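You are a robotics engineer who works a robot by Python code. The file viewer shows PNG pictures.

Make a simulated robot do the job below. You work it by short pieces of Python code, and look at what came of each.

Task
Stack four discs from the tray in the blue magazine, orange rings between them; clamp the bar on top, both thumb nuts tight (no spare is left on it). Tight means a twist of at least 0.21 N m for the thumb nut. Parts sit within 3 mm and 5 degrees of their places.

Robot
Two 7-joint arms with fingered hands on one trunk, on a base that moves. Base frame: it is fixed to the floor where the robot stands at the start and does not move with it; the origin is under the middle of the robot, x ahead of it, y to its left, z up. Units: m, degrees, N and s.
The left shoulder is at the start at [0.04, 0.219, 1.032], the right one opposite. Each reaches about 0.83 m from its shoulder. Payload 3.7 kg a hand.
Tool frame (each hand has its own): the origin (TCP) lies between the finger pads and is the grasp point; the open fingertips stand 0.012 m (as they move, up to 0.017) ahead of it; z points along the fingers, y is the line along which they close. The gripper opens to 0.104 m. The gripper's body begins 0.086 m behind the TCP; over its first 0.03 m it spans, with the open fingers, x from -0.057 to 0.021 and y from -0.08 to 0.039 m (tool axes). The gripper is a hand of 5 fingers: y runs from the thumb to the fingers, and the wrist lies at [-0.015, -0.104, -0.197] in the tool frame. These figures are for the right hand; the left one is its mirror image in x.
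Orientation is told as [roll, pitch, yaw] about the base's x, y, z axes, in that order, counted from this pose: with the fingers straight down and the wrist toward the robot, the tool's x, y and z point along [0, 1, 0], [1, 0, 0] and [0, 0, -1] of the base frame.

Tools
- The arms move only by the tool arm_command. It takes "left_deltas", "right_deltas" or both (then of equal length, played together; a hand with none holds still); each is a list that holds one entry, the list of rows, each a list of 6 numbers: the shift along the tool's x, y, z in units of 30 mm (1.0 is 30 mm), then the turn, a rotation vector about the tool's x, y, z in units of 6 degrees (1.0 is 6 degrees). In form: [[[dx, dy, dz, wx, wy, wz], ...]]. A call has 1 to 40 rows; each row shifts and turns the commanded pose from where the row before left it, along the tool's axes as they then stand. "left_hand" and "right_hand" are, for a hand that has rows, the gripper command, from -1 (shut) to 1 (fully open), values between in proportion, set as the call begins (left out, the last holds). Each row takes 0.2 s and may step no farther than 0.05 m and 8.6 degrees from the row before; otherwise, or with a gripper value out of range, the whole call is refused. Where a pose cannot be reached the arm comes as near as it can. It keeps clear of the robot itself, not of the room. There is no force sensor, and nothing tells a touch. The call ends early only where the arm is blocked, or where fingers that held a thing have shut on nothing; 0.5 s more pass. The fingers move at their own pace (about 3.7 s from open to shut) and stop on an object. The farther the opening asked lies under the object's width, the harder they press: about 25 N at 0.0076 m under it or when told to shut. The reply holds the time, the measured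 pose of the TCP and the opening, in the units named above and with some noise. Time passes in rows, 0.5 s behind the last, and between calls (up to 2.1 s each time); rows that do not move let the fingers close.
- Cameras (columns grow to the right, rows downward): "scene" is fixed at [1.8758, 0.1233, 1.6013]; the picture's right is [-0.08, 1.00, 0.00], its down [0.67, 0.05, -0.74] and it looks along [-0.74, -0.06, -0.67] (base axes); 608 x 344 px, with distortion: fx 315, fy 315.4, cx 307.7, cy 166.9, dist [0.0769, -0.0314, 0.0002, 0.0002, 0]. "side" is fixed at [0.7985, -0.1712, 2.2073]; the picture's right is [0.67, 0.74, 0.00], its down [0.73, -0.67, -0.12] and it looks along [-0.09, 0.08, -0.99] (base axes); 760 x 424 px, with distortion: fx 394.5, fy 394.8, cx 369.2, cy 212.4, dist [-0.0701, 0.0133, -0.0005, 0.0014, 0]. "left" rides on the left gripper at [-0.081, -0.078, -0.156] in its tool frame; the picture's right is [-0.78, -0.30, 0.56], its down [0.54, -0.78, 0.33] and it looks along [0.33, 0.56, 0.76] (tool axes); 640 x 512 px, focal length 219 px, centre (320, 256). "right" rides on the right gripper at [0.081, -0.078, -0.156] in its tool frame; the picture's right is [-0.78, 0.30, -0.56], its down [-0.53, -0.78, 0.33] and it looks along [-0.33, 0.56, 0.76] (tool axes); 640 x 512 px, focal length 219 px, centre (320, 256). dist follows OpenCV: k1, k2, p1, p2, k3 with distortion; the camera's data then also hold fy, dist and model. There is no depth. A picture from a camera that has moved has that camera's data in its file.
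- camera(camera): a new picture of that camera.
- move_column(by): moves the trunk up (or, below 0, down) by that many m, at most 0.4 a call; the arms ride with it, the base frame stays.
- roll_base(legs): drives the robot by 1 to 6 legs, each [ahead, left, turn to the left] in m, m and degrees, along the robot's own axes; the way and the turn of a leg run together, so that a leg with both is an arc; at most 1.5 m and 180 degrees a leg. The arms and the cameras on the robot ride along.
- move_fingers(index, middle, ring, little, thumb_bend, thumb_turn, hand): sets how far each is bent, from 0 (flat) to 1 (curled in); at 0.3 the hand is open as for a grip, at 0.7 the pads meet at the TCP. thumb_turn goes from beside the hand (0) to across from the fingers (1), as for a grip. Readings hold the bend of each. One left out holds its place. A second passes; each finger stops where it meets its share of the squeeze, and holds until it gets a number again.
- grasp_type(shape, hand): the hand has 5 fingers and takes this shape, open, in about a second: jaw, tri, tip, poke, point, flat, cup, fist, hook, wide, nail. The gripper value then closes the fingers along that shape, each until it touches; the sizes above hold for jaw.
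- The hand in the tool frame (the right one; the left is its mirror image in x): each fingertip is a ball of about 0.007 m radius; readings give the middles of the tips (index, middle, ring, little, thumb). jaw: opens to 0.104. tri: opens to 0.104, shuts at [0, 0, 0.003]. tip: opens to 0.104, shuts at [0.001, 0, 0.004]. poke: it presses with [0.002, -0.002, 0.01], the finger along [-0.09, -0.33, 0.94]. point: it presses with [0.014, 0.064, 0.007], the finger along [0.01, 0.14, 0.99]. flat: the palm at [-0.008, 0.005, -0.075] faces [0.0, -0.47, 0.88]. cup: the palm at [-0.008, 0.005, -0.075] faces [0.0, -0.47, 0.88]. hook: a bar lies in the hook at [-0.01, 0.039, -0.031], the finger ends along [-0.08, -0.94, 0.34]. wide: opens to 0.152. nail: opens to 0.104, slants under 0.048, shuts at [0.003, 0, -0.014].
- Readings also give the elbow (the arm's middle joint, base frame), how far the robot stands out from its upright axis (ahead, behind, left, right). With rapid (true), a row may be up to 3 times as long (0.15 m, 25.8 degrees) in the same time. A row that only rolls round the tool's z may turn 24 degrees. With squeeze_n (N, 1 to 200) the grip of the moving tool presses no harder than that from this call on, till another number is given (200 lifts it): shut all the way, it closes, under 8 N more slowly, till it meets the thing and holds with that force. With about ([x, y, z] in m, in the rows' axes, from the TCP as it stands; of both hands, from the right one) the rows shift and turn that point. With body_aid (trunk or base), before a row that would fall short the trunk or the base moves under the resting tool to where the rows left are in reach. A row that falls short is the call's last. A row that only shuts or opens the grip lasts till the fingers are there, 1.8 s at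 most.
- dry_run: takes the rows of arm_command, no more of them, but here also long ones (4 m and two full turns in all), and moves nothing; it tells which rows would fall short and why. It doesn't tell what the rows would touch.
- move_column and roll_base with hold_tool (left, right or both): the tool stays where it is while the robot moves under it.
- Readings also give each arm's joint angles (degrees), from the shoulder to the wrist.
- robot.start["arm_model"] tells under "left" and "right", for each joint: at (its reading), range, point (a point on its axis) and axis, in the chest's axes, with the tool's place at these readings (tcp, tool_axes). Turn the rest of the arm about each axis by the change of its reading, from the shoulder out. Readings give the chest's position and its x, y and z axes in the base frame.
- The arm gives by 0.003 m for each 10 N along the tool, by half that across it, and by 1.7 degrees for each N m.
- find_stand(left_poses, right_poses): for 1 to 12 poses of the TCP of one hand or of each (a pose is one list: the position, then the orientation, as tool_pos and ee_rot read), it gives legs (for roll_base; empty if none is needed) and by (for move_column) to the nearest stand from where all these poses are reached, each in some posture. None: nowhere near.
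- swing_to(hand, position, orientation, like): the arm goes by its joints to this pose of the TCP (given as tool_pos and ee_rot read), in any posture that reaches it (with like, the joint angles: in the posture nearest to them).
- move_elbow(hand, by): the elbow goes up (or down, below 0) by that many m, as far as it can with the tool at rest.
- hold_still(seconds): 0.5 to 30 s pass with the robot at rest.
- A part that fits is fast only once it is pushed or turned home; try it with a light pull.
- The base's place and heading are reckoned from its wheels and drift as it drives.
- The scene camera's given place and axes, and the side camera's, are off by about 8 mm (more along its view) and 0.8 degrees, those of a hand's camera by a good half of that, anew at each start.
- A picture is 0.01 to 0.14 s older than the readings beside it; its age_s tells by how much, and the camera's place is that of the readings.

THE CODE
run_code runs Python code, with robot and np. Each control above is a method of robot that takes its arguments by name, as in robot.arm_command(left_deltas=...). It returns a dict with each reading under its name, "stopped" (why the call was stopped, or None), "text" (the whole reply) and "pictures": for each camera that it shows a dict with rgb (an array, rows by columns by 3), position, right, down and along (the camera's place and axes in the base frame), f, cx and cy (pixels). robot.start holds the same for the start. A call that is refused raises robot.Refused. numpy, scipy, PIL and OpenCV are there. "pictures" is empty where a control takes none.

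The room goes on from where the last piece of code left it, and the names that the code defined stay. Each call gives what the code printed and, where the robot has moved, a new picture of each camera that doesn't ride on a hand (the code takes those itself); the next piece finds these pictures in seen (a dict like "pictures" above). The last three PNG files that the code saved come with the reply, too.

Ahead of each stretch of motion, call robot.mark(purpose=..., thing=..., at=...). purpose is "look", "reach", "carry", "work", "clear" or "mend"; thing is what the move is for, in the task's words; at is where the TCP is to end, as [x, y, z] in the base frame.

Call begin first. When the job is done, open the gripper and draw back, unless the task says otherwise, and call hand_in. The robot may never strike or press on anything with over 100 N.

Request:
begin()

```text
The code runs in /workdir/runs/start0.
time: 0.0
left_tool_pos: [0.396, 0.3098, 1.084]
left_ee_rot: [-0.1, 0.1, 0.2]
left_gripper_width: 0.1033
left_shape: jaw
left_bend: [0.3, 0.3, 0.3, 0.3, 0.3, 0.97]
left_fingertips: [[-0.0058, 0.0574, 0.0036], [0.011, 0.059, 0.0039], [0.0278, 0.0602, 0.0], [0.0431, 0.0566, -0.0188], [0.0004, -0.0595, 0.0018]]
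left_joint angles: [112.6, 68.1, -63.2, 112.9, -89.7, 104.4, -136.3]
left_elbow: [0.1613, 0.5061, 1.0911]
right_tool_pos: [0.332, -0.3708, 1.0864]
right_ee_rot: [0.0, 0.0, 0.0]
right_gripper_width: 0.1035
right_shape: jaw
right_bend: [0.3, 0.3, 0.3, 0.3, 0.3, 0.97]
right_fingertips: [[0.0057, 0.0579, 0.0028], [-0.0103, 0.059, 0.0039], [-0.0285, 0.0596, -0.0003], [-0.0432, 0.0569, -0.0192], [-0.0002, -0.0591, 0.0017]]
right_joint angles: [23.6, 106.7, 20.3, 116.3, 107.3, -88.3, 30.9]
right_elbow: [0.0183, -0.5216, 1.1308]
trunk travel left (down, up): [-0.269, 0.203]
robot x, y, heading: [-0.0026, 0.0024, -0.0]
stands out: [0.472, 0.412, 0.579, 0.596]
chest position: [-0.0003, -0.0009, 1.0305]
chest axes: [[1.0, 0.0, 0.0001], [0.0, 1.0, 0.0002], [-0.0001, -0.0002, 1.0]]
at 0 s; pictures: scene, side
```

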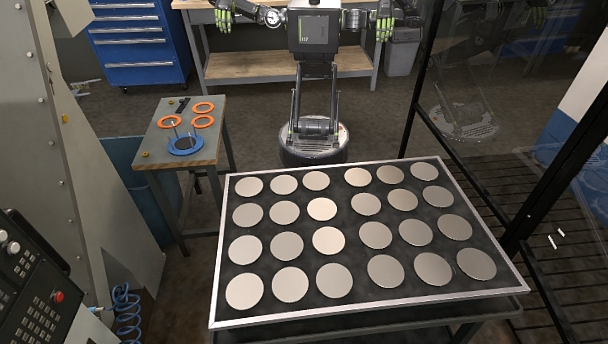

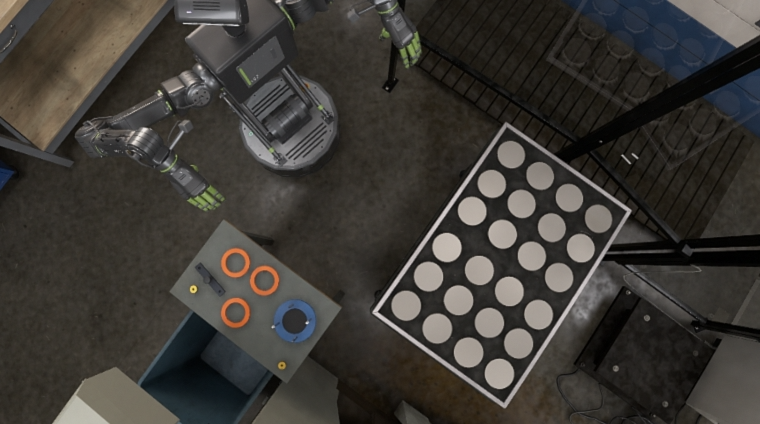

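```python
import numpy as np, cv2
from PIL import Image
print(robot.start.keys())
for k,v in robot.start.items():
    if k not in('pictures','text'): print(k,v)
for k,p in robot.start['pictures'].items():
    print(k,{a:(b if a!='rgb' else b.shape) for a,b in p.items()})
def crop(p,box,s,name):
    im=p['rgb'] if isinstance(p,dict) else p
    x0,y0,x1,y1=box
    c=cv2.resize(np.ascontiguousarray(im[y0:y1,x0:x1]).astype(np.uint8),None,fx=s,fy=s,interpolation=cv2.INTER_CUBIC)
    Image.fromarray(c).save(name)
P=robot.start['pictures']
crop(P['scene'],(120,85,240,180),9,'a.png')
crop(P['side'],(160,210,350,390),6,'b.png')
```

```text
dict_keys(['stopped', 'text', 'time', 'left_tool_pos', 'left_ee_rot', 'left_gripper_width', 'left_shape', 'left_bend', 'left_fingertips', 'left_joint angles', 'left_elbow', 'right_tool_pos', 'right_ee_rot', 'right_gripper_width', 'right_shape', 'right_bend', 'right_fingertips', 'right_joint angles', 'right_elbow', 'trunk travel left (down, up)', 'robot x, y, heading', 'stands out', 'chest position', 'chest axes', 'pictures', 'arm_model'])
stopped None
time 0.0
left_tool_pos [0.396, 0.3098, 1.084]
left_ee_rot [-0.1, 0.1, 0.2]
left_gripper_width 0.1033
left_shape jaw
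left_bend [0.3, 0.3, 0.3, 0.3, 0.3, 0.97]
left_fingertips [[-0.0058, 0.0574, 0.0036], [0.011, 0.059, 0.0039], [0.0278, 0.0602, 0.0], [0.0431, 0.0566, -0.0188], [0.0004, -0.0595, 0.0018]]
left_joint angles [112.6, 68.1, -63.2, 112.9, -89.7, 104.4, -136.3]
left_elbow [0.1613, 0.5061, 1.0911]
right_tool_pos [0.332, -0.3708, 1.0864]
right_ee_rot [0.0, 0.0, 0.0]
right_gripper_width 0.1035
right_shape jaw
right_bend [0.3, 0.3, 0.3, 0.3, 0.3, 0.97]
right_fingertips [[0.0057, 0.0579, 0.0028], [-0.0103, 0.059, 0.0039], [-0.0285, 0.0596, -0.0003], [-0.0432, 0.0569, -0.0192], [-0.0002, -0.0591, 0.0017]]
right_joint angles [23.6, 106.7, 20.3, 116.3, 107.3, -88.3, 30.9]
right_elbow [0.0183, -0.5216, 1.1308]
trunk travel left (down, up) [-0.269, 0.203]
robot x, y, heading [-0.0026, 0.0024, -0.0]
stands out [0.472, 0.412, 0.579, 0.596]
chest position [-0.0003, -0.0009, 1.0305]
chest axes [[1.0, 0.0, 0.0001], [0.0, 1.0, 0.0002], [-0.0001, -0.0002, 1.0]]
arm_model {'left': {'at': [112.63, 68.1, -63.24, 112.95, -89.71, 104.38, -136.29], 'range': [[-66.0, 170.0], [-23.0, 147.0], [-147.0, 147.0], [2.0, 144.0], [-164.0, 164.0], [-115.0, 115.0], [-172.0, 172.0]], 'point': [[0.0401, 0.1509, 0.0005], [0.0401, 0.2194, 0.0005], [0.0729, 0.3077, 0.0142], [0.1612, 0.5071, 0.0606], [0.2106, 0.4589, 0.1271], [0.2923, 0.3259, 0.2507], [0.3254, 0.3259, 0.2067]], 'axis': [[0.0, -1.0, 0.0002], [-0.3846, 0.0002, 0.9231], [-0.3443, -0.9279, -0.1432], [0.7291, -0.1681, -0.6635], [-0.4105, 0.6683, -0.6204], [0.5513, 0.7238, 0.4149], [-0.6016, 0.0004, 0.7988]], 'slides': [False, False, False, False, False, False, False], 'tcp': [0.3967, 0.3107, 0.0534], 'tool_axes': [[-0.0009, 1.0, -0.0011], [1.0, 0.0009, -0.0003], [-0.0003, -0.0011, -1.0]]}, 'right': {'at': [23.6, 106.71, 20.27, 116.32, 107.32, -88.31, 30.95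], 'range': [[-66.0, 170.0], [-23.0, 147.0], [-147.0, 147.0], [2.0, 144.0], [-164.0, 164.0], [-115.0, 115.0], [-172.0, 172.0]], 'point': [[0.0401, -0.1504, 0.0006], [0.0401, -0.2189, 0.0006], [0.0292, -0.31, 0.0257], [0.0182, -0.5207, 0.0979], [0.0884, -0.4888, 0.1547], [0.2282, -0.3864, 0.2527], [0.2613, -0.3865, 0.2088]], 'axis': [[0.0, -1.0, 0.0002], [-0.9164, -0.0001, -0.4003], [-0.1151, -0.9577, 0.2637], [-0.6772, 0.2698, 0.6846], [0.7025, 0.5141, 0.4922], [0.4108, -0.8576, 0.3095], [0.6017, -0.0001, -0.7987]], 'slides': [False, False, False, False, False, False, False], 'tcp': [0.3327, -0.3715, 0.0555], 'tool_axes': [[0.0, 1.0, -0.0002], [1.0, 0.0, -0.0002], [-0.0002, -0.0002, -1.0]]}}
scene {'position': array([1.8758, 0.1233, 1.6013]), 'right': array([-0.0774,  0.997 ,  0.    ]), 'down': array([ 0.6702,  0.052 , -0.7404]), 'along': array([-0.7381, -0.0573, -0.6722]), 'f': 315.0, 'cx': 307.7, 'cy': 166.9, 'fy': 315.4, 'dist': array([ 0.0769, -0.0314,  0.0002,  0.0002,  0.    ]), 'model': 'radial', 'age_s': 0.101, 'rgb': (344, 608, 3)}
right {'position': array([ 0.2551, -0.2915,  1.2414]), 'right': array([ 0.2961, -0.7768,  0.5558]), 'down': array([-0.7768, -0.5344, -0.3331]), 'along': array([ 0.5558, -0.3332, -0.7617]), 'f': 219.1, 'cx': 320.0, 'cy': 256.0, 'age_s': 0.095, 'rgb': (512, 640, 3)}
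left {'position': array([0.3197, 0.2281, 1.24  ]), 'right': array([-0.2948, -0.7775, -0.5556]), 'down': array([-0.7768,  0.5336, -0.3343]), 'along': array([ 0.5564,  0.333 , -0.7613]), 'f': 219.1, 'cx': 320.0, 'cy': 256.0, 'age_s': 0.076, 'rgb': (512, 640, 3)}
side {'position': array([ 0.7985, -0.1712,  2.2073]), 'right': array([0.6746, 0.7382, 0.    ]), 'down': array([ 0.7331, -0.67  , -0.1164]), 'along': array([-0.0859,  0.0785, -0.9932]), 'f': 394.5, 'cx': 369.2, 'cy': 212.4, 'fy': 394.8, 'dist': array([-0.0701,  0.0133, -0.0005,  0.0014,  0.    ]), 'model': 'radial', 'age_s': 0.083, 'rgb': (424, 760, 3)}
at 0 s; pictures: a.png, b.png
```

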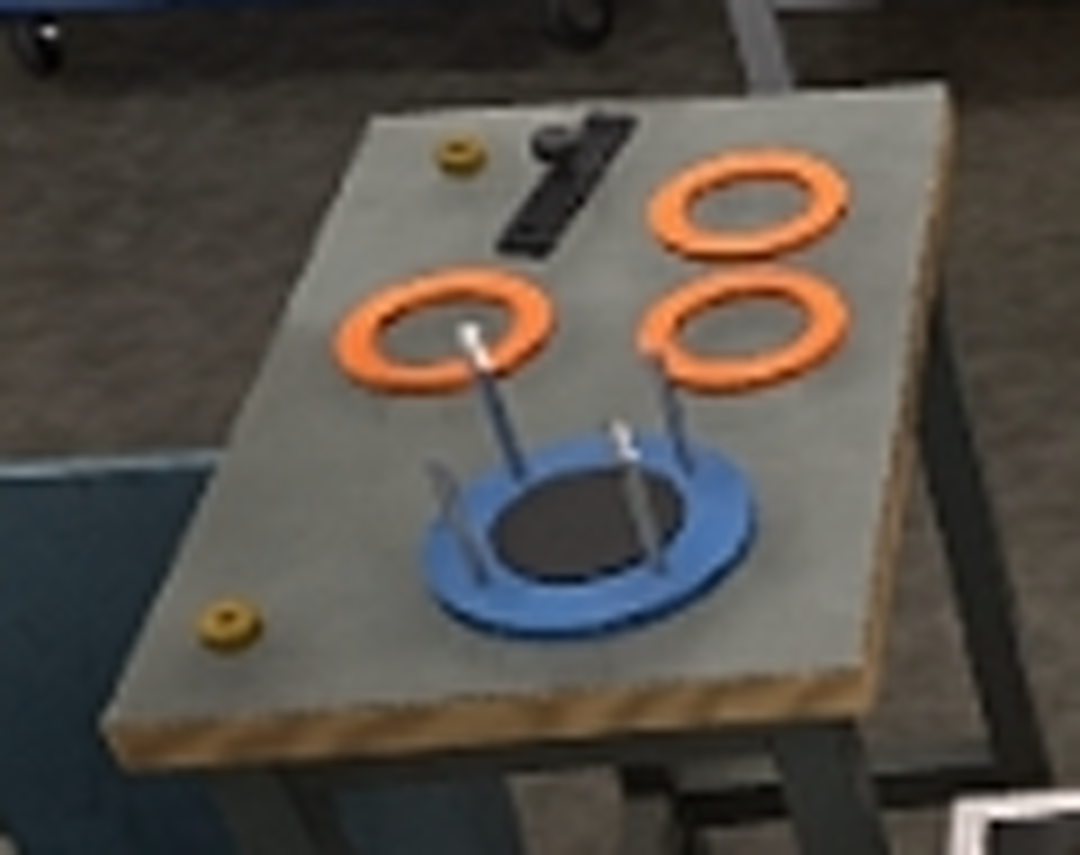

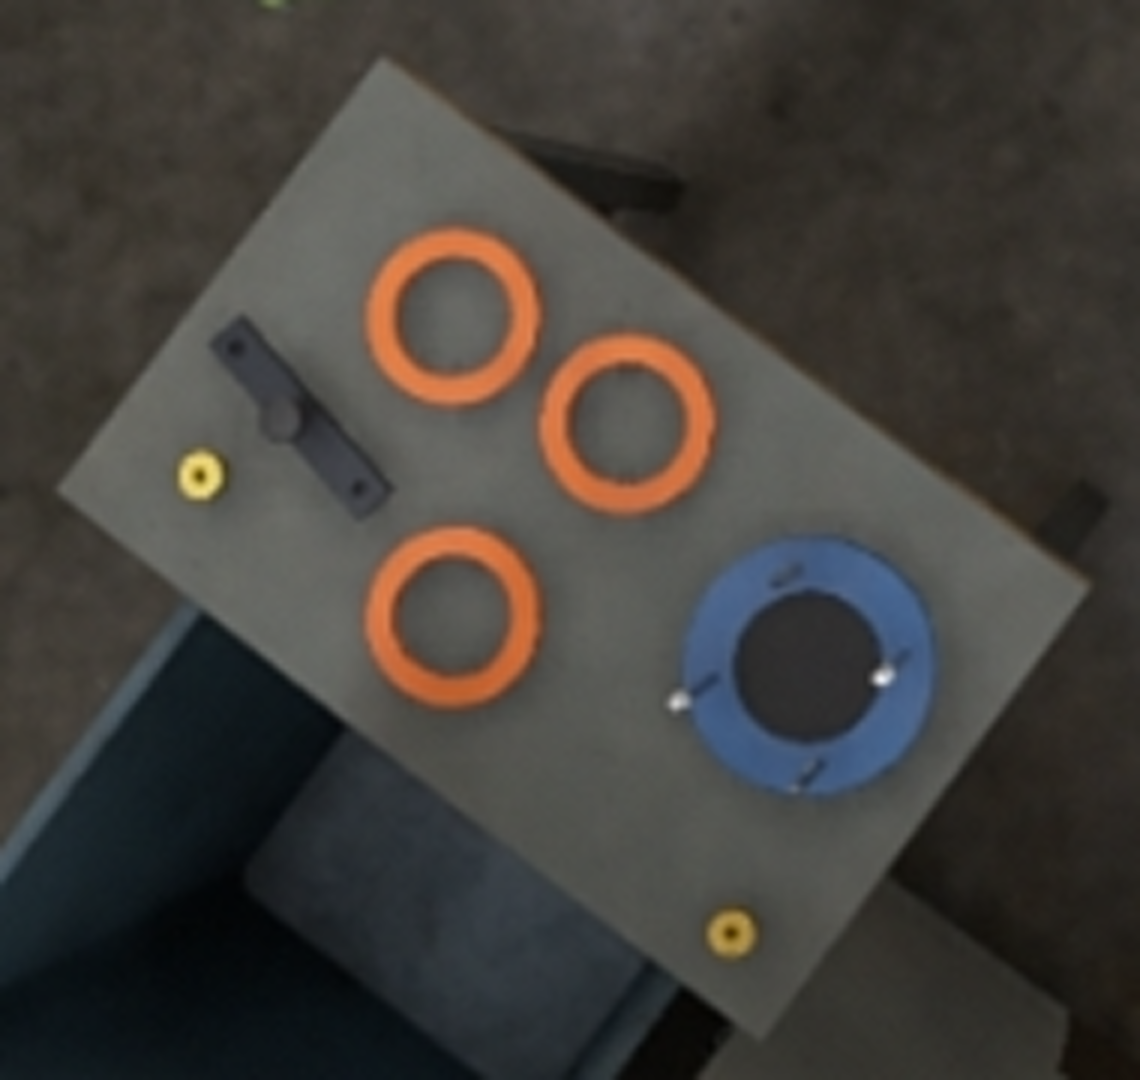

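```python
crop(P['right'],(0,0,640,512),2,'a.png')
crop(P['left'],(0,0,640,512),2,'b.png')
crop(P['scene'],(200,145,540,344),4,'c.png')
```

```text
at 0 s; pictures: a.png, b.png, c.png
```

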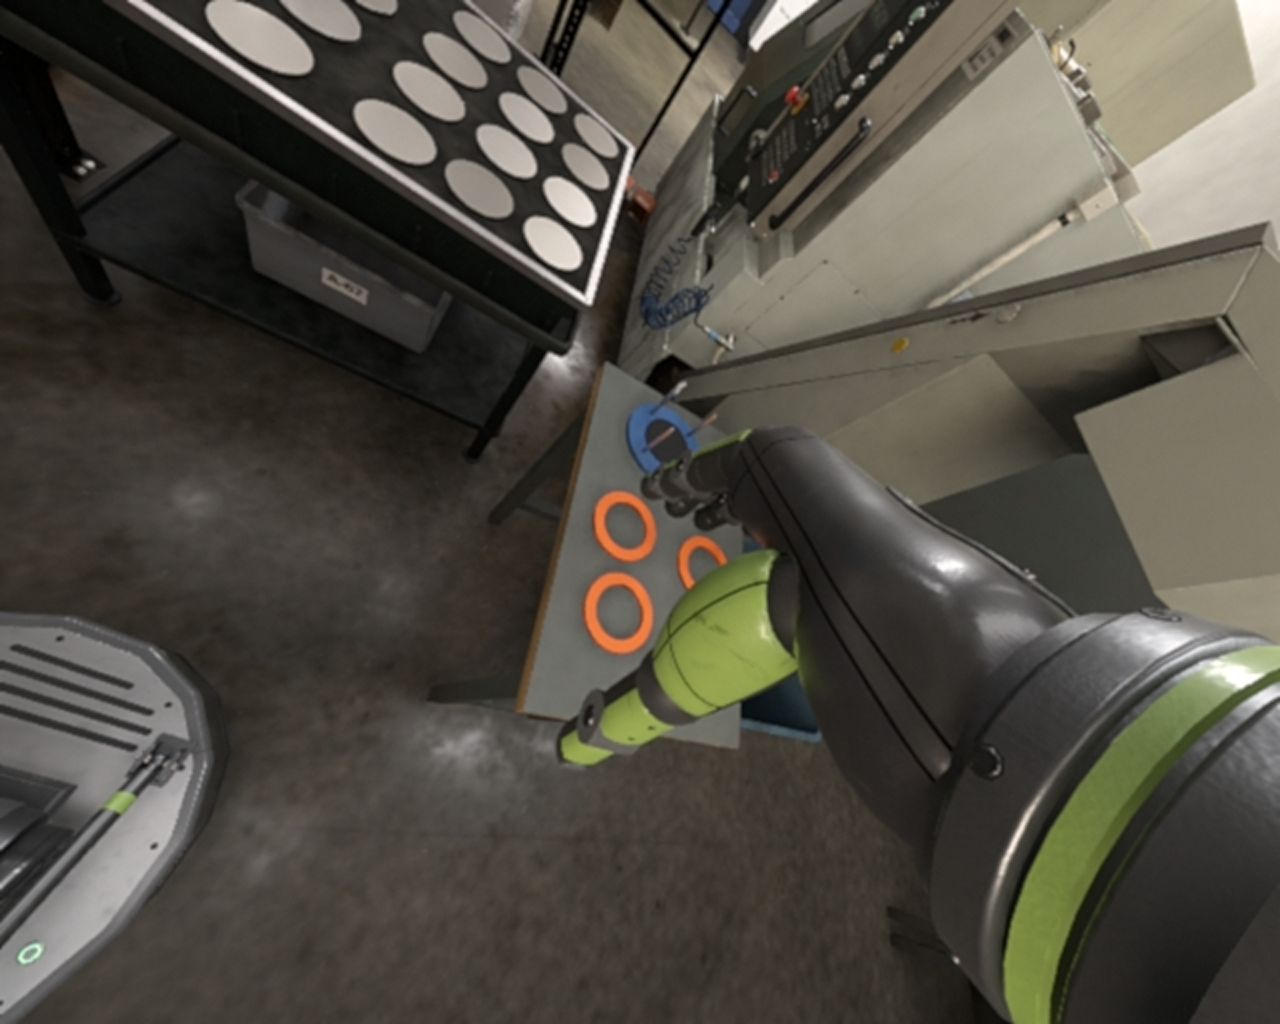

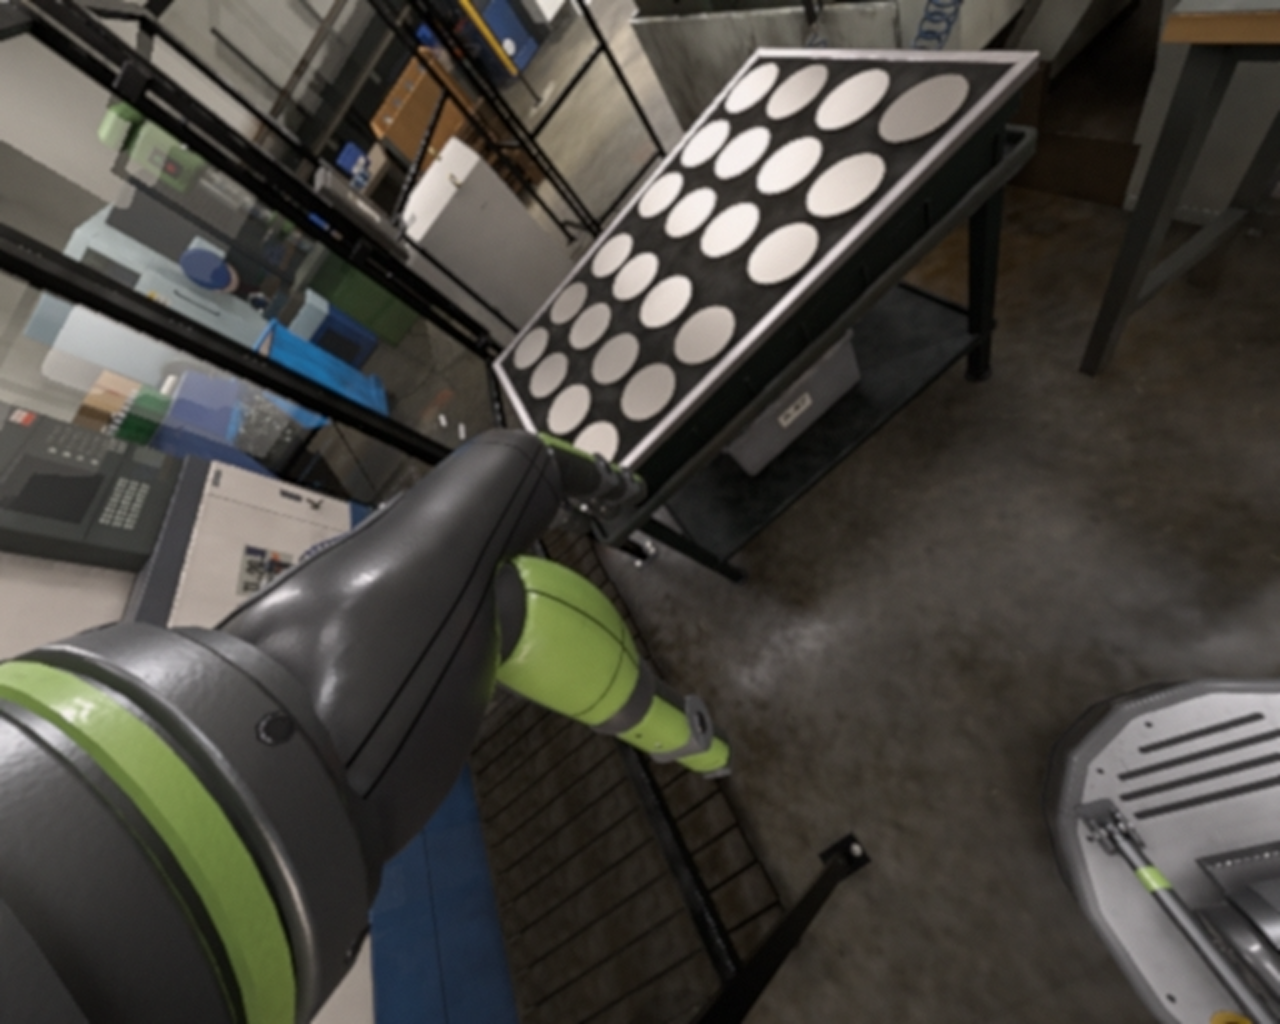

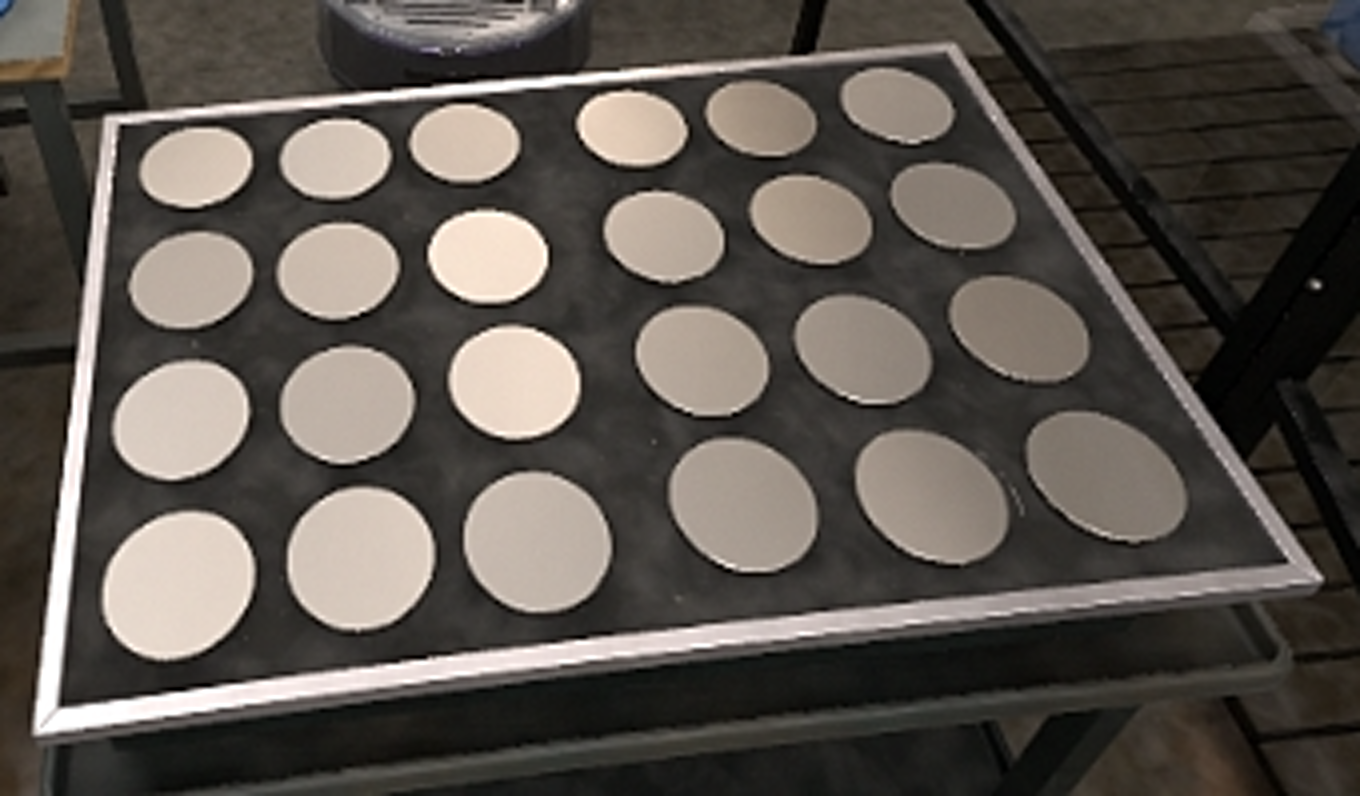

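```python
from scipy.spatial.transform import Rotation as Rot
from scipy.optimize import least_squares
np.set_printoptions(precision=4,suppress=True,linewidth=160)
def KD(p):
    K=np.array([[p['f'],0,p['cx']],[0,p.get('fy',p['f']),p['cy']],[0,0,1.]])
    D=np.array(p.get('dist',np.zeros(5)),float)
    return K,D
def RC(p):
    R=np.array([p['right'],p['down'],p['along']],float)
    u,s,vt=np.linalg.svd(R); return u@vt,np.array(p['position'],float)
def ray(p,uv):
    K,D=KD(p);R,C=RC(p)
    uv=np.array(uv,float).reshape(-1,1,2)
    n=cv2.undistortPoints(uv,K,D).reshape(-1,2)
    d=np.c_[n,np.ones(len(n))]@R
    return C,d/np.linalg.norm(d,axis=1)[:,None]
def proj(p,X):
    K,D=KD(p);R,C=RC(p)
    X=np.array(X,float).reshape(-1,3)
    c=(X-C)@R.T
    uv,_=cv2.projectPoints(c,np.zeros(3),np.zeros(3),K,D)
    return uv.reshape(-1,2)
def onz(p,uv,z):
    C,d=ray(p,uv); t=(z-C[2])/d[:,2]; return (C+d*t[:,None]).squeeze()
def tri(obs):
    A=np.zeros((3,3));b=np.zeros(3)
    for p,uv in obs:
        C,d=ray(p,uv);d=d[0];M=np.eye(3)-np.outer(d,d);A+=M;b+=M@C
    X=np.linalg.solve(A,b)
    return X,[np.round(proj(p,X)[0]-uv,1) for p,uv in obs]
def un(box,s,x,y): return np.array([box[0]+(x+.5)/s-.5,box[1]+(y+.5)/s-.5])
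sc=lambda x,y:un((120,85),9,x,y)
sd=lambda x,y:un((160,210),6,x,y)
rr=lambda x,y:un((0,0),2,x,y)
S,D_,Rr,L=P['scene'],P['side'],P['right'],P['left']
items={'c_near_in':[(S,sc(947,85)),(D_,sd(383,57)),(Rr,rr(524,709))],
'c_near_out':[(S,sc(372,118)),(D_,sd(58,490)),(Rr,rr(738,745))],
'c_far_out':[(S,sc(103,722)),(D_,sd(760,1042))],
'c_far_in':[(S,sc(866,662)),(D_,sd(1090,585)),(Rr,rr(608,363))],
'ring1':[(S,sc(749,200)),(D_,sd(453,317)),(Rr,rr(618,612))],
'ring2':[(S,sc(744,324)),(D_,sd(627,425)),(Rr,rr(625,525))],
'ring3':[(S,sc(445,326)),(D_,sd(453,616))],
'nut1':[(S,sc(460,152)),(D_,sd(200,475))],
'nut2':[(S,sc(227,617)),(D_,sd(731,933))],
'mag':[(S,sc(587,523)),(D_,sd(809,666)),(Rr,rr(665,440))],
'studA':[(S,sc(468,328)),(D_,sd(677,702))],
'studB':[(S,sc(619,427)),(D_,sd(882,677)),(Rr,rr(684,383))],
'knob':[(S,sc(551,140)),(D_,sd(280,421))],
}
for k,o in items.items(): print(k,*tri(o))
tr=lambda x,y:un((200,145),4,x,y)
for k,o in {'t1':[(S,tr(104,115)),(D_,(372,313)),(Rr,rr(590,305)),(L,rr(1038,53))],'t2':[(S,tr(955,43)),(D_,(505,123))],'t3':[(S,tr(1322,578)),(D_,(631,210)),(L,rr(494,365))],'t4':[(S,tr(35,735)),(D_,(506,406)),(Rr,rr(634,148)),(L,rr(758,48))]}.items(): print(k,*tri(o))
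crop(P['side'],(360,110,640,415),4,'b.png')
```

```text
c_near_in [ 0.3139 -0.4767  0.7047] [array([-1.8, -0.7]), array([ 3. , -0.4]), array([-1.4,  2.8])]
c_near_out [ 0.3847 -0.8104  0.706 ] [array([-2.1, -1.1]), array([ 3.8, -0.5]), array([-0.4,  2.9])]
c_far_out [ 0.9288 -0.7054  0.6982] [array([-2.1, -0. ]), array([ 0.9, -2. ])]
c_far_in [ 0.8648 -0.3628  0.7089] [array([-1.9, -1. ]), array([ 2.1, -0.6]), array([-0.9,  1.1])]
ring1 [ 0.4718 -0.5467  0.714 ] [array([-1.6, -0.7]), array([ 3., -1.]), array([0.2, 2.1])]
ring2 [ 0.5975 -0.5079  0.7152] [array([-1.6, -0.8]), array([ 3.1, -1. ]), array([0.2, 2. ])]
ring3 [ 0.604  -0.6752  0.7036] [array([-1.7, -0.1]), array([ 1. , -1.9])]
nut1 [ 0.4284 -0.7379  0.7061] [array([-1.9, -0.1]), array([ 1.3, -2.1])]
nut2 [ 0.8667 -0.6702  0.713 ] [array([-1.8, -0. ]), array([ 0.8, -1.8])]
mag [ 0.7867 -0.5191  0.7232] [array([-0.8, -1. ]), array([ 3.3, -0.8]), array([0.9, 2.3])]
studA [ 0.7428 -0.5765  0.8011] [array([-1.7, -0.1]), array([ 0.9, -1.7])]
studB [ 0.8206 -0.4712  0.8117] [array([-1.8, -1.5]), array([ 3.2, -0.7]), array([-0.4,  2.3])]
knob [ 0.4422 -0.6712  0.7258] [array([-1.7, -0.1]), array([ 1.2, -1.9])]
t1 [ 0.9545 -0.2935  0.7132] [array([-1.7, -2. ]), array([ 1.3, -1. ]), array([1.7, 2.4]), array([-5.9,  5.1])]
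t2 [0.7688 0.602  0.6975] [array([-2.2,  0.6]), array([ 1.8, -1.6])]
t3 [1.3663 0.7131 0.7103] [array([-5.1, -1.2]), array([1.9, 1.8]), array([-1.5,  1.7])]
t4 [ 1.5441 -0.1695  0.7123] [array([-0.4, -3.6]), array([-0. ,  1.4]), array([1.8, 1.4]), array([-3.1,  4.8])]
at 0 s; pictures: b.png
```

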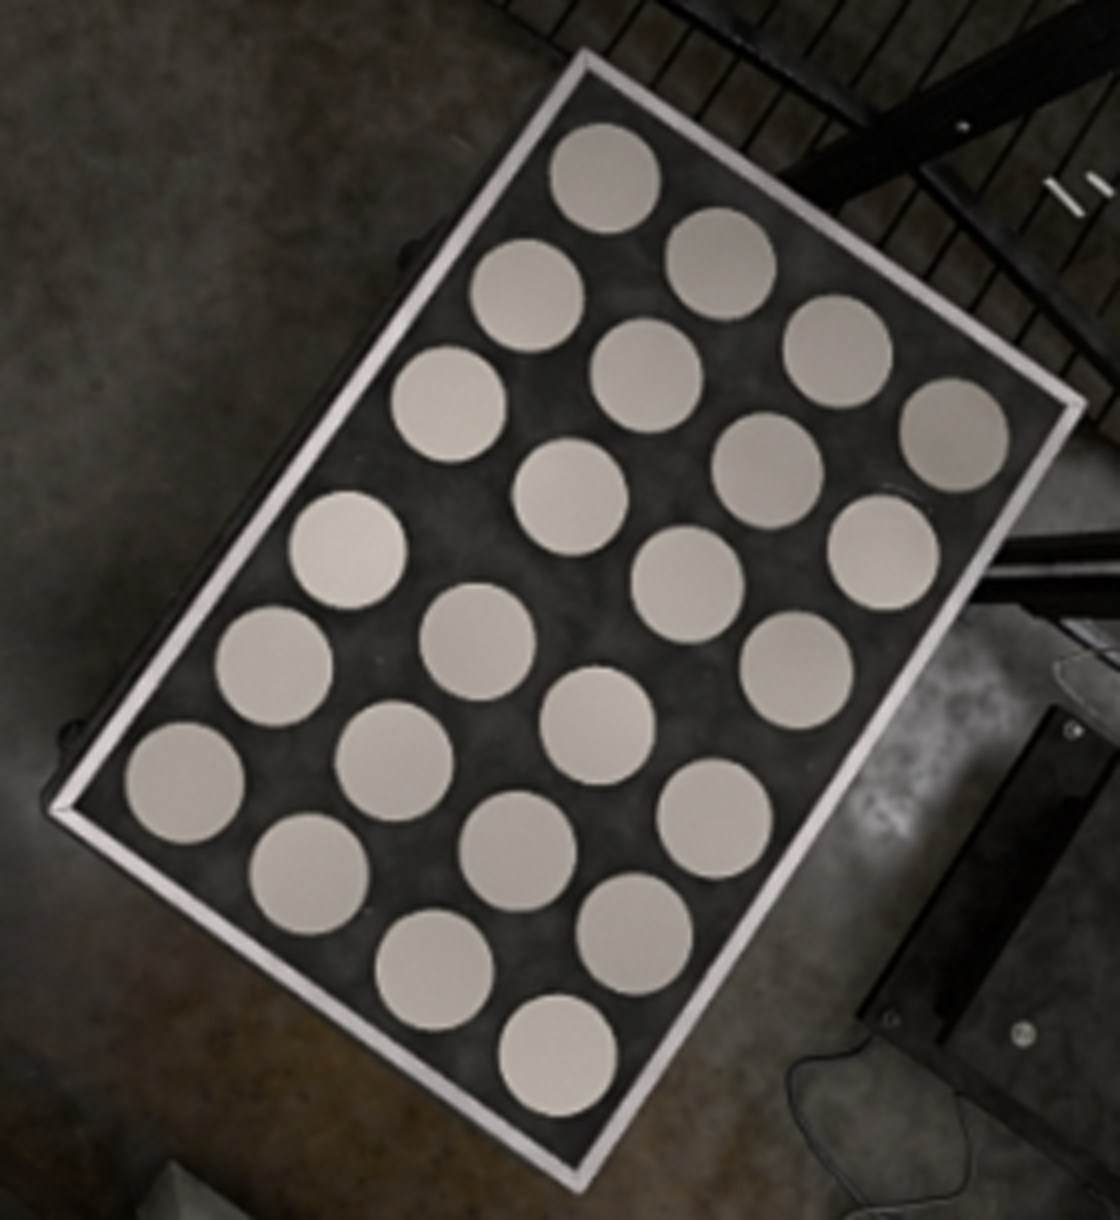

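```python
import time
def cam(name,n=1):
    ps=[robot.camera(camera=name) for i in range(n)]
    p=dict(ps[-1]['pictures'][name])
    p['rgb']=np.mean([q['pictures'][name]['rgb'].astype(np.float32) for q in ps],0)
    for k in('position','right','down','along'):
        p[k]=np.mean([q['pictures'][name][k] for q in ps],0)
    p['name']=name
    return p
r=robot.camera(camera='right'); print(r.keys(), r['text'])
t=time.time()
P0={k:cam(k,4) for k in('scene','side','right','left')}
print(time.time()-t)
for k in ('right','left'): print(P0[k]['position'],P0[k]['along'])
crop(P0['right'],(90,0,330,170),6,'a.png')
crop(P0['scene'],(200,220,380,335),8,'b.png')
crop(P0['right'],(280,175,380,340),7,'c.png')
```

```text
dict_keys(['stopped', 'text', 'taken', 'pictures']) taken
8.957275629043579
[ 0.2551 -0.2915  1.2414] [ 0.5558 -0.3332 -0.7617]
[0.3197 0.2281 1.24  ] [ 0.5564  0.333  -0.7613]
at 0 s; pictures: a.png, b.png, c.png
```

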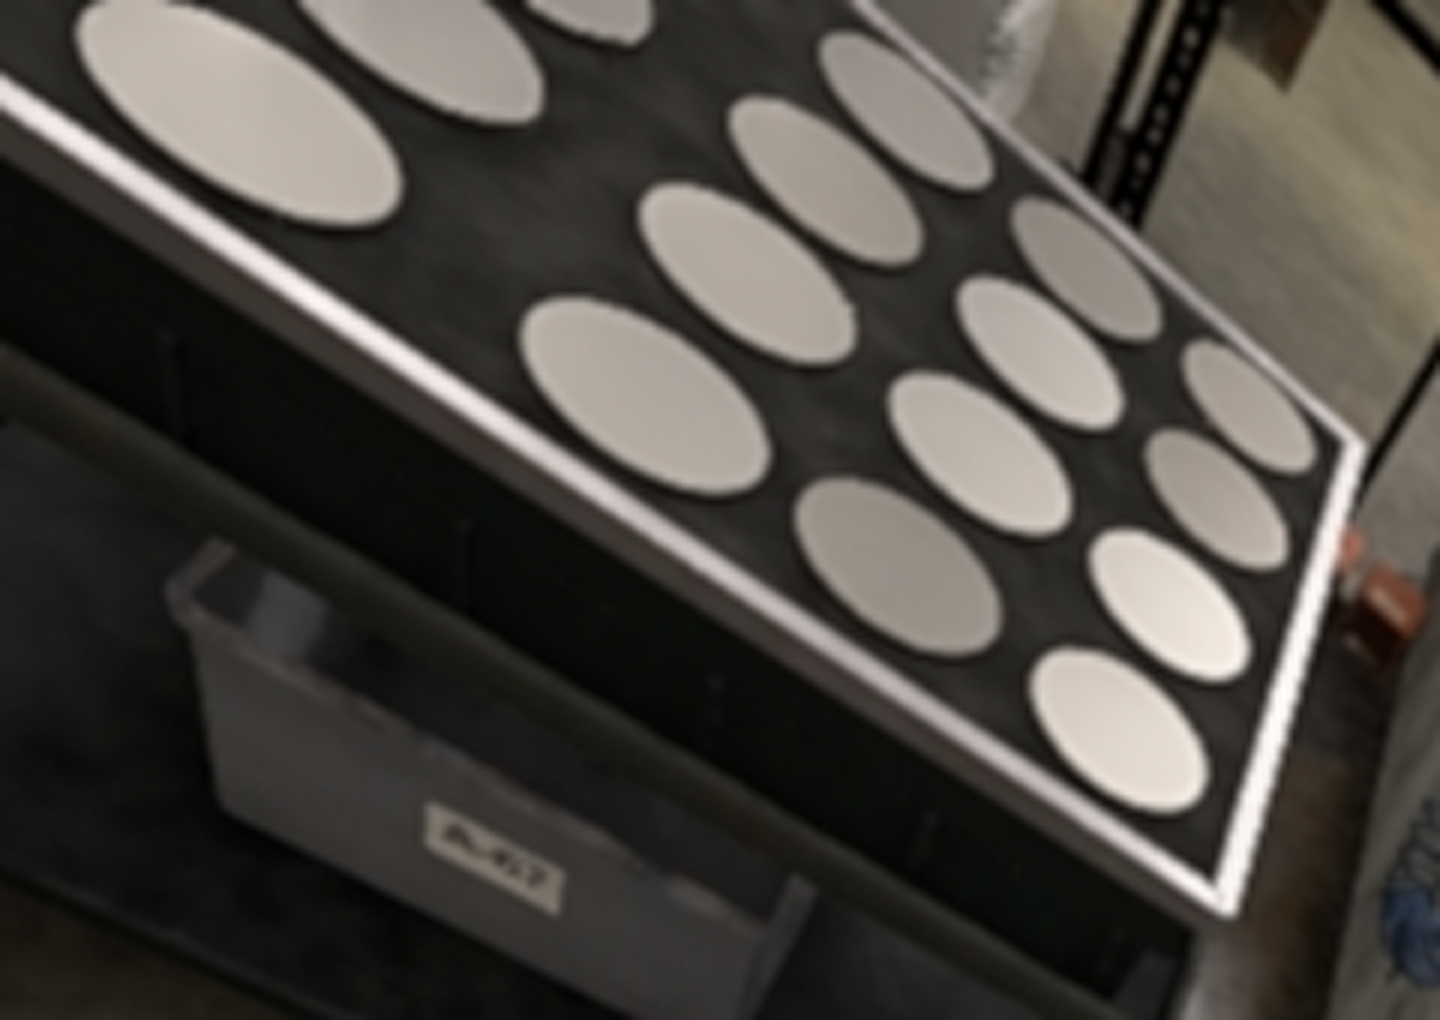

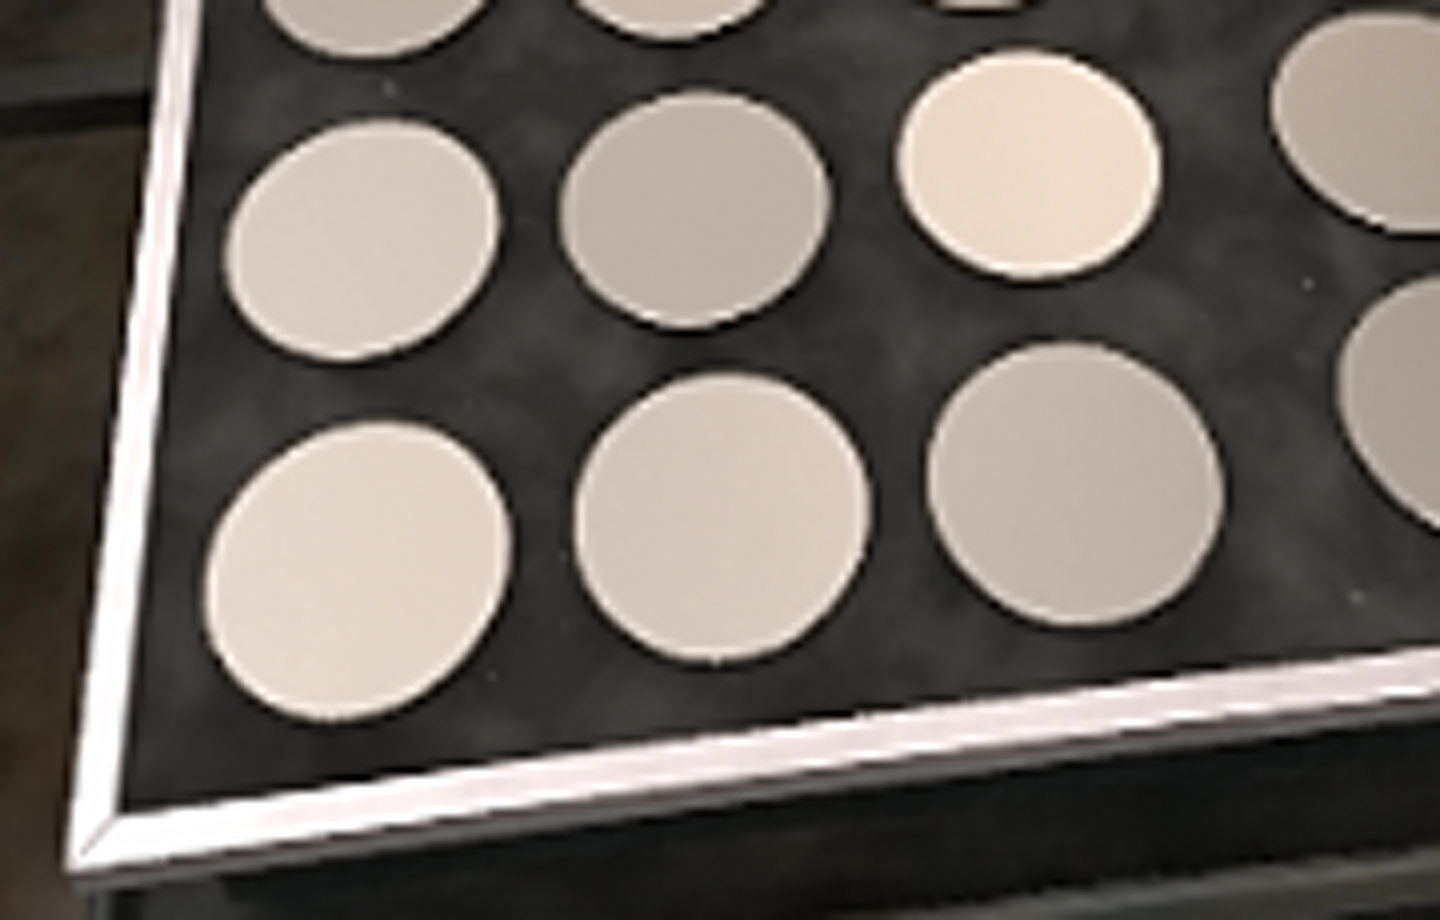

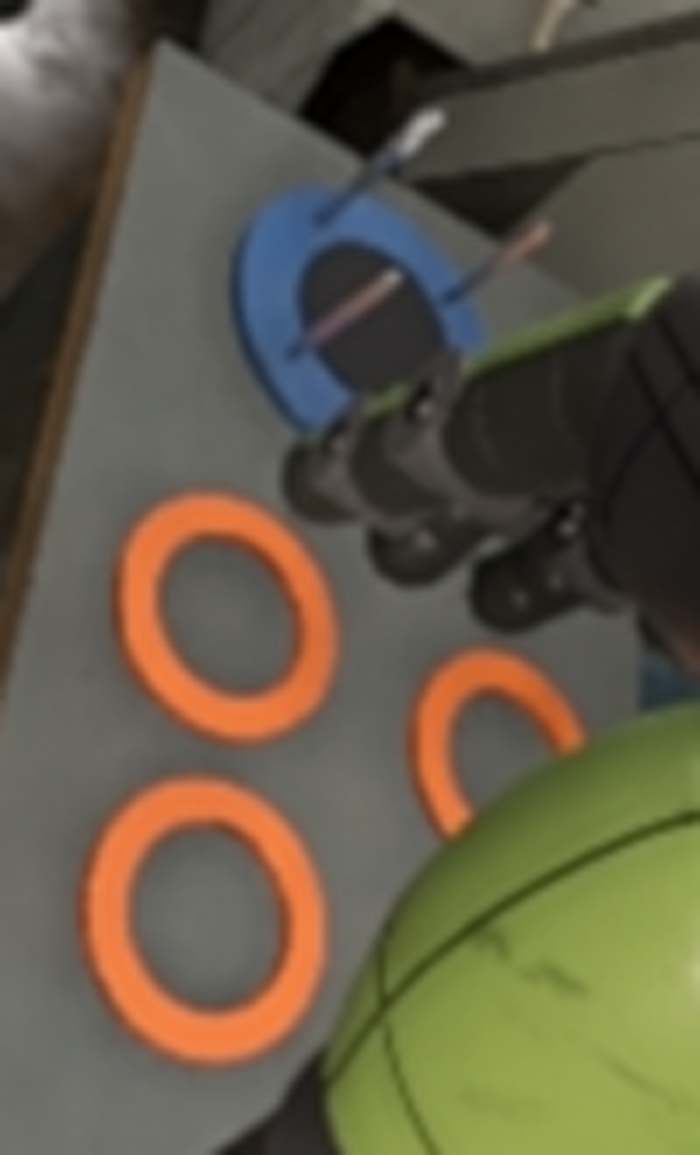

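```python
from scipy import ndimage as ndi
def blobs(p,thr=95,amin=60):
    g=p['rgb'].mean(2); m=(g>thr).astype(np.uint8)
    cs,_=cv2.findContours(m,cv2.RETR_LIST,cv2.CHAIN_APPROX_NONE)
    out=[]
    for c in cs:
        a=cv2.contourArea(c)
        if a<amin or len(c)<12: continue
        e=cv2.fitEllipse(c)
        if abs(a/(np.pi*e[1][0]*e[1][1]/4)-1)<0.03 and 0<=e[0][1]<m.shape[0] and 0<=e[0][0]<m.shape[1] and m[int(e[0][1]),int(e[0][0])]: out.append((e,c))
    return out
def samp(img,uv): return ndi.map_coordinates(img,[uv[...,1],uv[...,0]],order=1,mode='nearest')
def refine_edge(g,pts,nrm,w=2.5,sign=-1):
    t=np.linspace(-w,w,int(w*8)+1)
    prof=samp(g,pts[:,None,:]+t[None,:,None]*nrm[:,None,:])
    d=sign*ndi.gaussian_filter1d(prof,2.5,axis=1,order=1,mode='nearest')
    i=np.clip(d.argmax(1),1,len(t)-2);k=np.arange(len(pts))
    a,b,c=d[k,i-1],d[k,i],d[k,i+1]
    off=np.clip(0.5*(a-c)/np.minimum(a-2*b+c,-1e-9),-1,1)
    tt=t[i]+off*(t[1]-t[0])
    return pts+tt[:,None]*nrm,b/(t[1]-t[0])
def ellpts(e,n=36):
    (cx,cy),(a,b),th=e;th=np.radians(th);t=np.linspace(0,2*np.pi,n,endpoint=False)
    R=np.array([[np.cos(th),-np.sin(th)],[np.sin(th),np.cos(th)]])
    pts=np.c_[a/2*np.cos(t),b/2*np.sin(t)]@R.T+[cx,cy]
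    nr=np.c_[np.cos(t)/a,np.sin(t)/b]@R.T
    return pts,nr/np.linalg.norm(nr,axis=1)[:,None]
def fitcirc(xy):
    A=np.c_[2*xy,np.ones(len(xy))];s=np.linalg.lstsq(A,(xy**2).sum(1),rcond=None)[0]
    return s[:2],np.sqrt(s[2]+s[0]**2+s[1]**2)
discs=[];dobs=[]
for k in('side','scene','right','left'):
    p=P0[k];n=0
    for e,c in blobs(p):
        pts,nr=ellpts(e);pts,_=refine_edge(p['rgb'].mean(2),pts,nr)
        if pts.min()<2: continue
        X=onz(p,pts,0.708);c,r=fitcirc(X[:,:2])
        if not(0.045<r<0.07 and 0.75<c[0]<1.55 and -0.3<c[1]<0.72): continue
        if k=='side': discs.append(c);j=len(discs)-1
        else:
            d=np.linalg.norm(np.array(discs)-c,axis=1);j=d.argmin()
            if d[j]>0.07: continue
        dobs.append((k,j,pts));n+=1
    print(k,n)
discs=np.array(discs)
def adj(p,x):
    R,C=RC(p);q=dict(p)
    R2=Rot.from_rotvec(x[3:6]).as_matrix().T@R
    q['position']=C+x[:3]@R;q['right'],q['down'],q['along']=R2
    return q
names=['scene','side','right','left']
nm={id(S):'scene',id(D_):'side',id(Rr):'right',id(L):'left'}
r7=lambda x,y:un((280,175),7,x,y)
pk=['c_near_in','c_near_out','c_far_out','c_far_in','ring1','ring2','ring3','nut1','nut2','studA','studB']
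pobs=[(nm[id(p)],i,uv) for i,k in enumerate(pk) for p,uv in items[k]]
X0=np.array([tri(items[k])[0] for k in pk])
def res(x):
    cams={k:adj(P0[k],x[6*i:6*i+6]) for i,k in enumerate(names)}
    z,r=x[24:26];bias=dict(zip(names,x[26:30]));c=x[30:78].reshape(-1,2);X=x[78:].reshape(-1,3)
    o=[]
    for k,j,pts in dobs:
        Y=onz(cams[k],pts,z);d=Y[:,:2]-c[j];n=np.linalg.norm(d,axis=1)
        Z=np.c_[c[j]+d/n[:,None]*r,np.full(len(n),z)]
        u=proj(cams[k],Z);tg=proj(cams[k],Z+1e-4*np.c_[-d[:,1],d[:,0],0*n]/n[:,None])-u;tg/=np.linalg.norm(tg,axis=1)[:,None]
        e=(pts-u)[:,0]*tg[:,1]-(pts-u)[:,1]*tg[:,0]
        o.append((e-bias[k])/0.5)
    for k,i,uv in pobs: o.append((proj(cams[k],X[i])[0]-uv)/0.4)
    o.append((X[:4,2]-X[:4,2].mean())/0.0003)
    for i,k in enumerate(names):
        s=1 if i<2 else .55
        o.append(x[6*i:6*i+3]/(0.005*s));o.append(x[6*i+3:6*i+6]/np.radians(0.5*s))
    o.append(x[26:30]/0.15)
    return np.concatenate(o)
x0=np.r_[np.zeros(24),0.708,0.056,np.zeros(4),discs.ravel(),X0.ravel()]
so=least_squares(res,x0,x_scale='jac',max_nfev=15)
x=so.x;print(np.sqrt(np.mean(so.fun**2)))
for i,k in enumerate(names): print(k,x[6*i:6*i+3],np.degrees(x[6*i+3:6*i+6]))
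print(x[24:30]);DC=x[30:78].reshape(-1,2);print(DC)
for k,X in zip(pk,x[78:].reshape(-1,3)): print(k,X)
CAL={k:x[6*i:6*i+6].copy() for i,k in enumerate(names)}
```

```text
side 24
scene 24
right 9
left 14
0.2718399970560822
scene [ 0.0017 -0.0045  0.0018] [ 0.1503 -0.5775  0.0959]
side [0.0002 0.0056 0.003 ] [0.0364 0.2478 0.1276]
right [0.0024 0.003  0.0005] [-0.1638  0.5226  0.1688]
left [-0.004   0.0009  0.0018] [-0.2006 -0.2321 -0.1776]
[ 0.7187  0.0545 -0.1004 -0.1342 -0.413  -0.5541]
[[ 1.4401 -0.1036]
 [ 1.3054 -0.1337]
 [ 1.4105  0.0253]
 [ 1.1632 -0.1587]
 [ 1.2809 -0.0022]
 [ 1.3874  0.1547]
 [ 1.0236 -0.1861]
 [ 1.1426 -0.0296]
 [ 1.2494  0.1334]
 [ 1.3441  0.3099]
 [ 1.0024 -0.0515]
 [ 1.116   0.1047]
 [ 1.2147  0.2896]
 [ 1.3241  0.4514]
 [ 0.971   0.0738]
 [ 1.079   0.2652]
 [ 1.1915  0.4239]
 [ 1.294   0.5856]
 [ 0.9367  0.241 ]
 [ 1.0468  0.4018]
 [ 1.158   0.5581]
 [ 0.9129  0.371 ]
 [ 1.0191  0.5341]
 [ 0.8823  0.5094]]
c_near_in [ 0.3186 -0.4808  0.7157]
c_near_out [ 0.3879 -0.8127  0.7157]
c_far_out [ 0.9354 -0.7027  0.7157]
c_far_in [ 0.8665 -0.3696  0.7157]
ring1 [ 0.4745 -0.5512  0.721 ]
ring2 [ 0.5999 -0.5131  0.7223]
ring3 [ 0.616  -0.6717  0.7242]
nut1 [ 0.4438 -0.7333  0.7279]
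nut2 [ 0.8744 -0.6673  0.7316]
studA [ 0.7521 -0.5746  0.8189]
studB [ 0.8221 -0.4768  0.8188]
at 0 s; pictures: none, as the robot has not moved
```

```python
def gam(p,g=0.5,hi=120): return np.clip(255*(np.clip(p['rgb'],0,255)/hi)**g,0,255)
crop(gam(P0['scene'],0.9,80),(200,250,380,335),8,'a.png')
crop(gam(P0['left'],0.9,80),(290,20,530,230),6,'b.png')
crop(gam(P0['scene'],0.9,80),(350,230,535,315),8,'c.png')
```

```text
at 0 s; pictures: a.png, b.png, c.png
```

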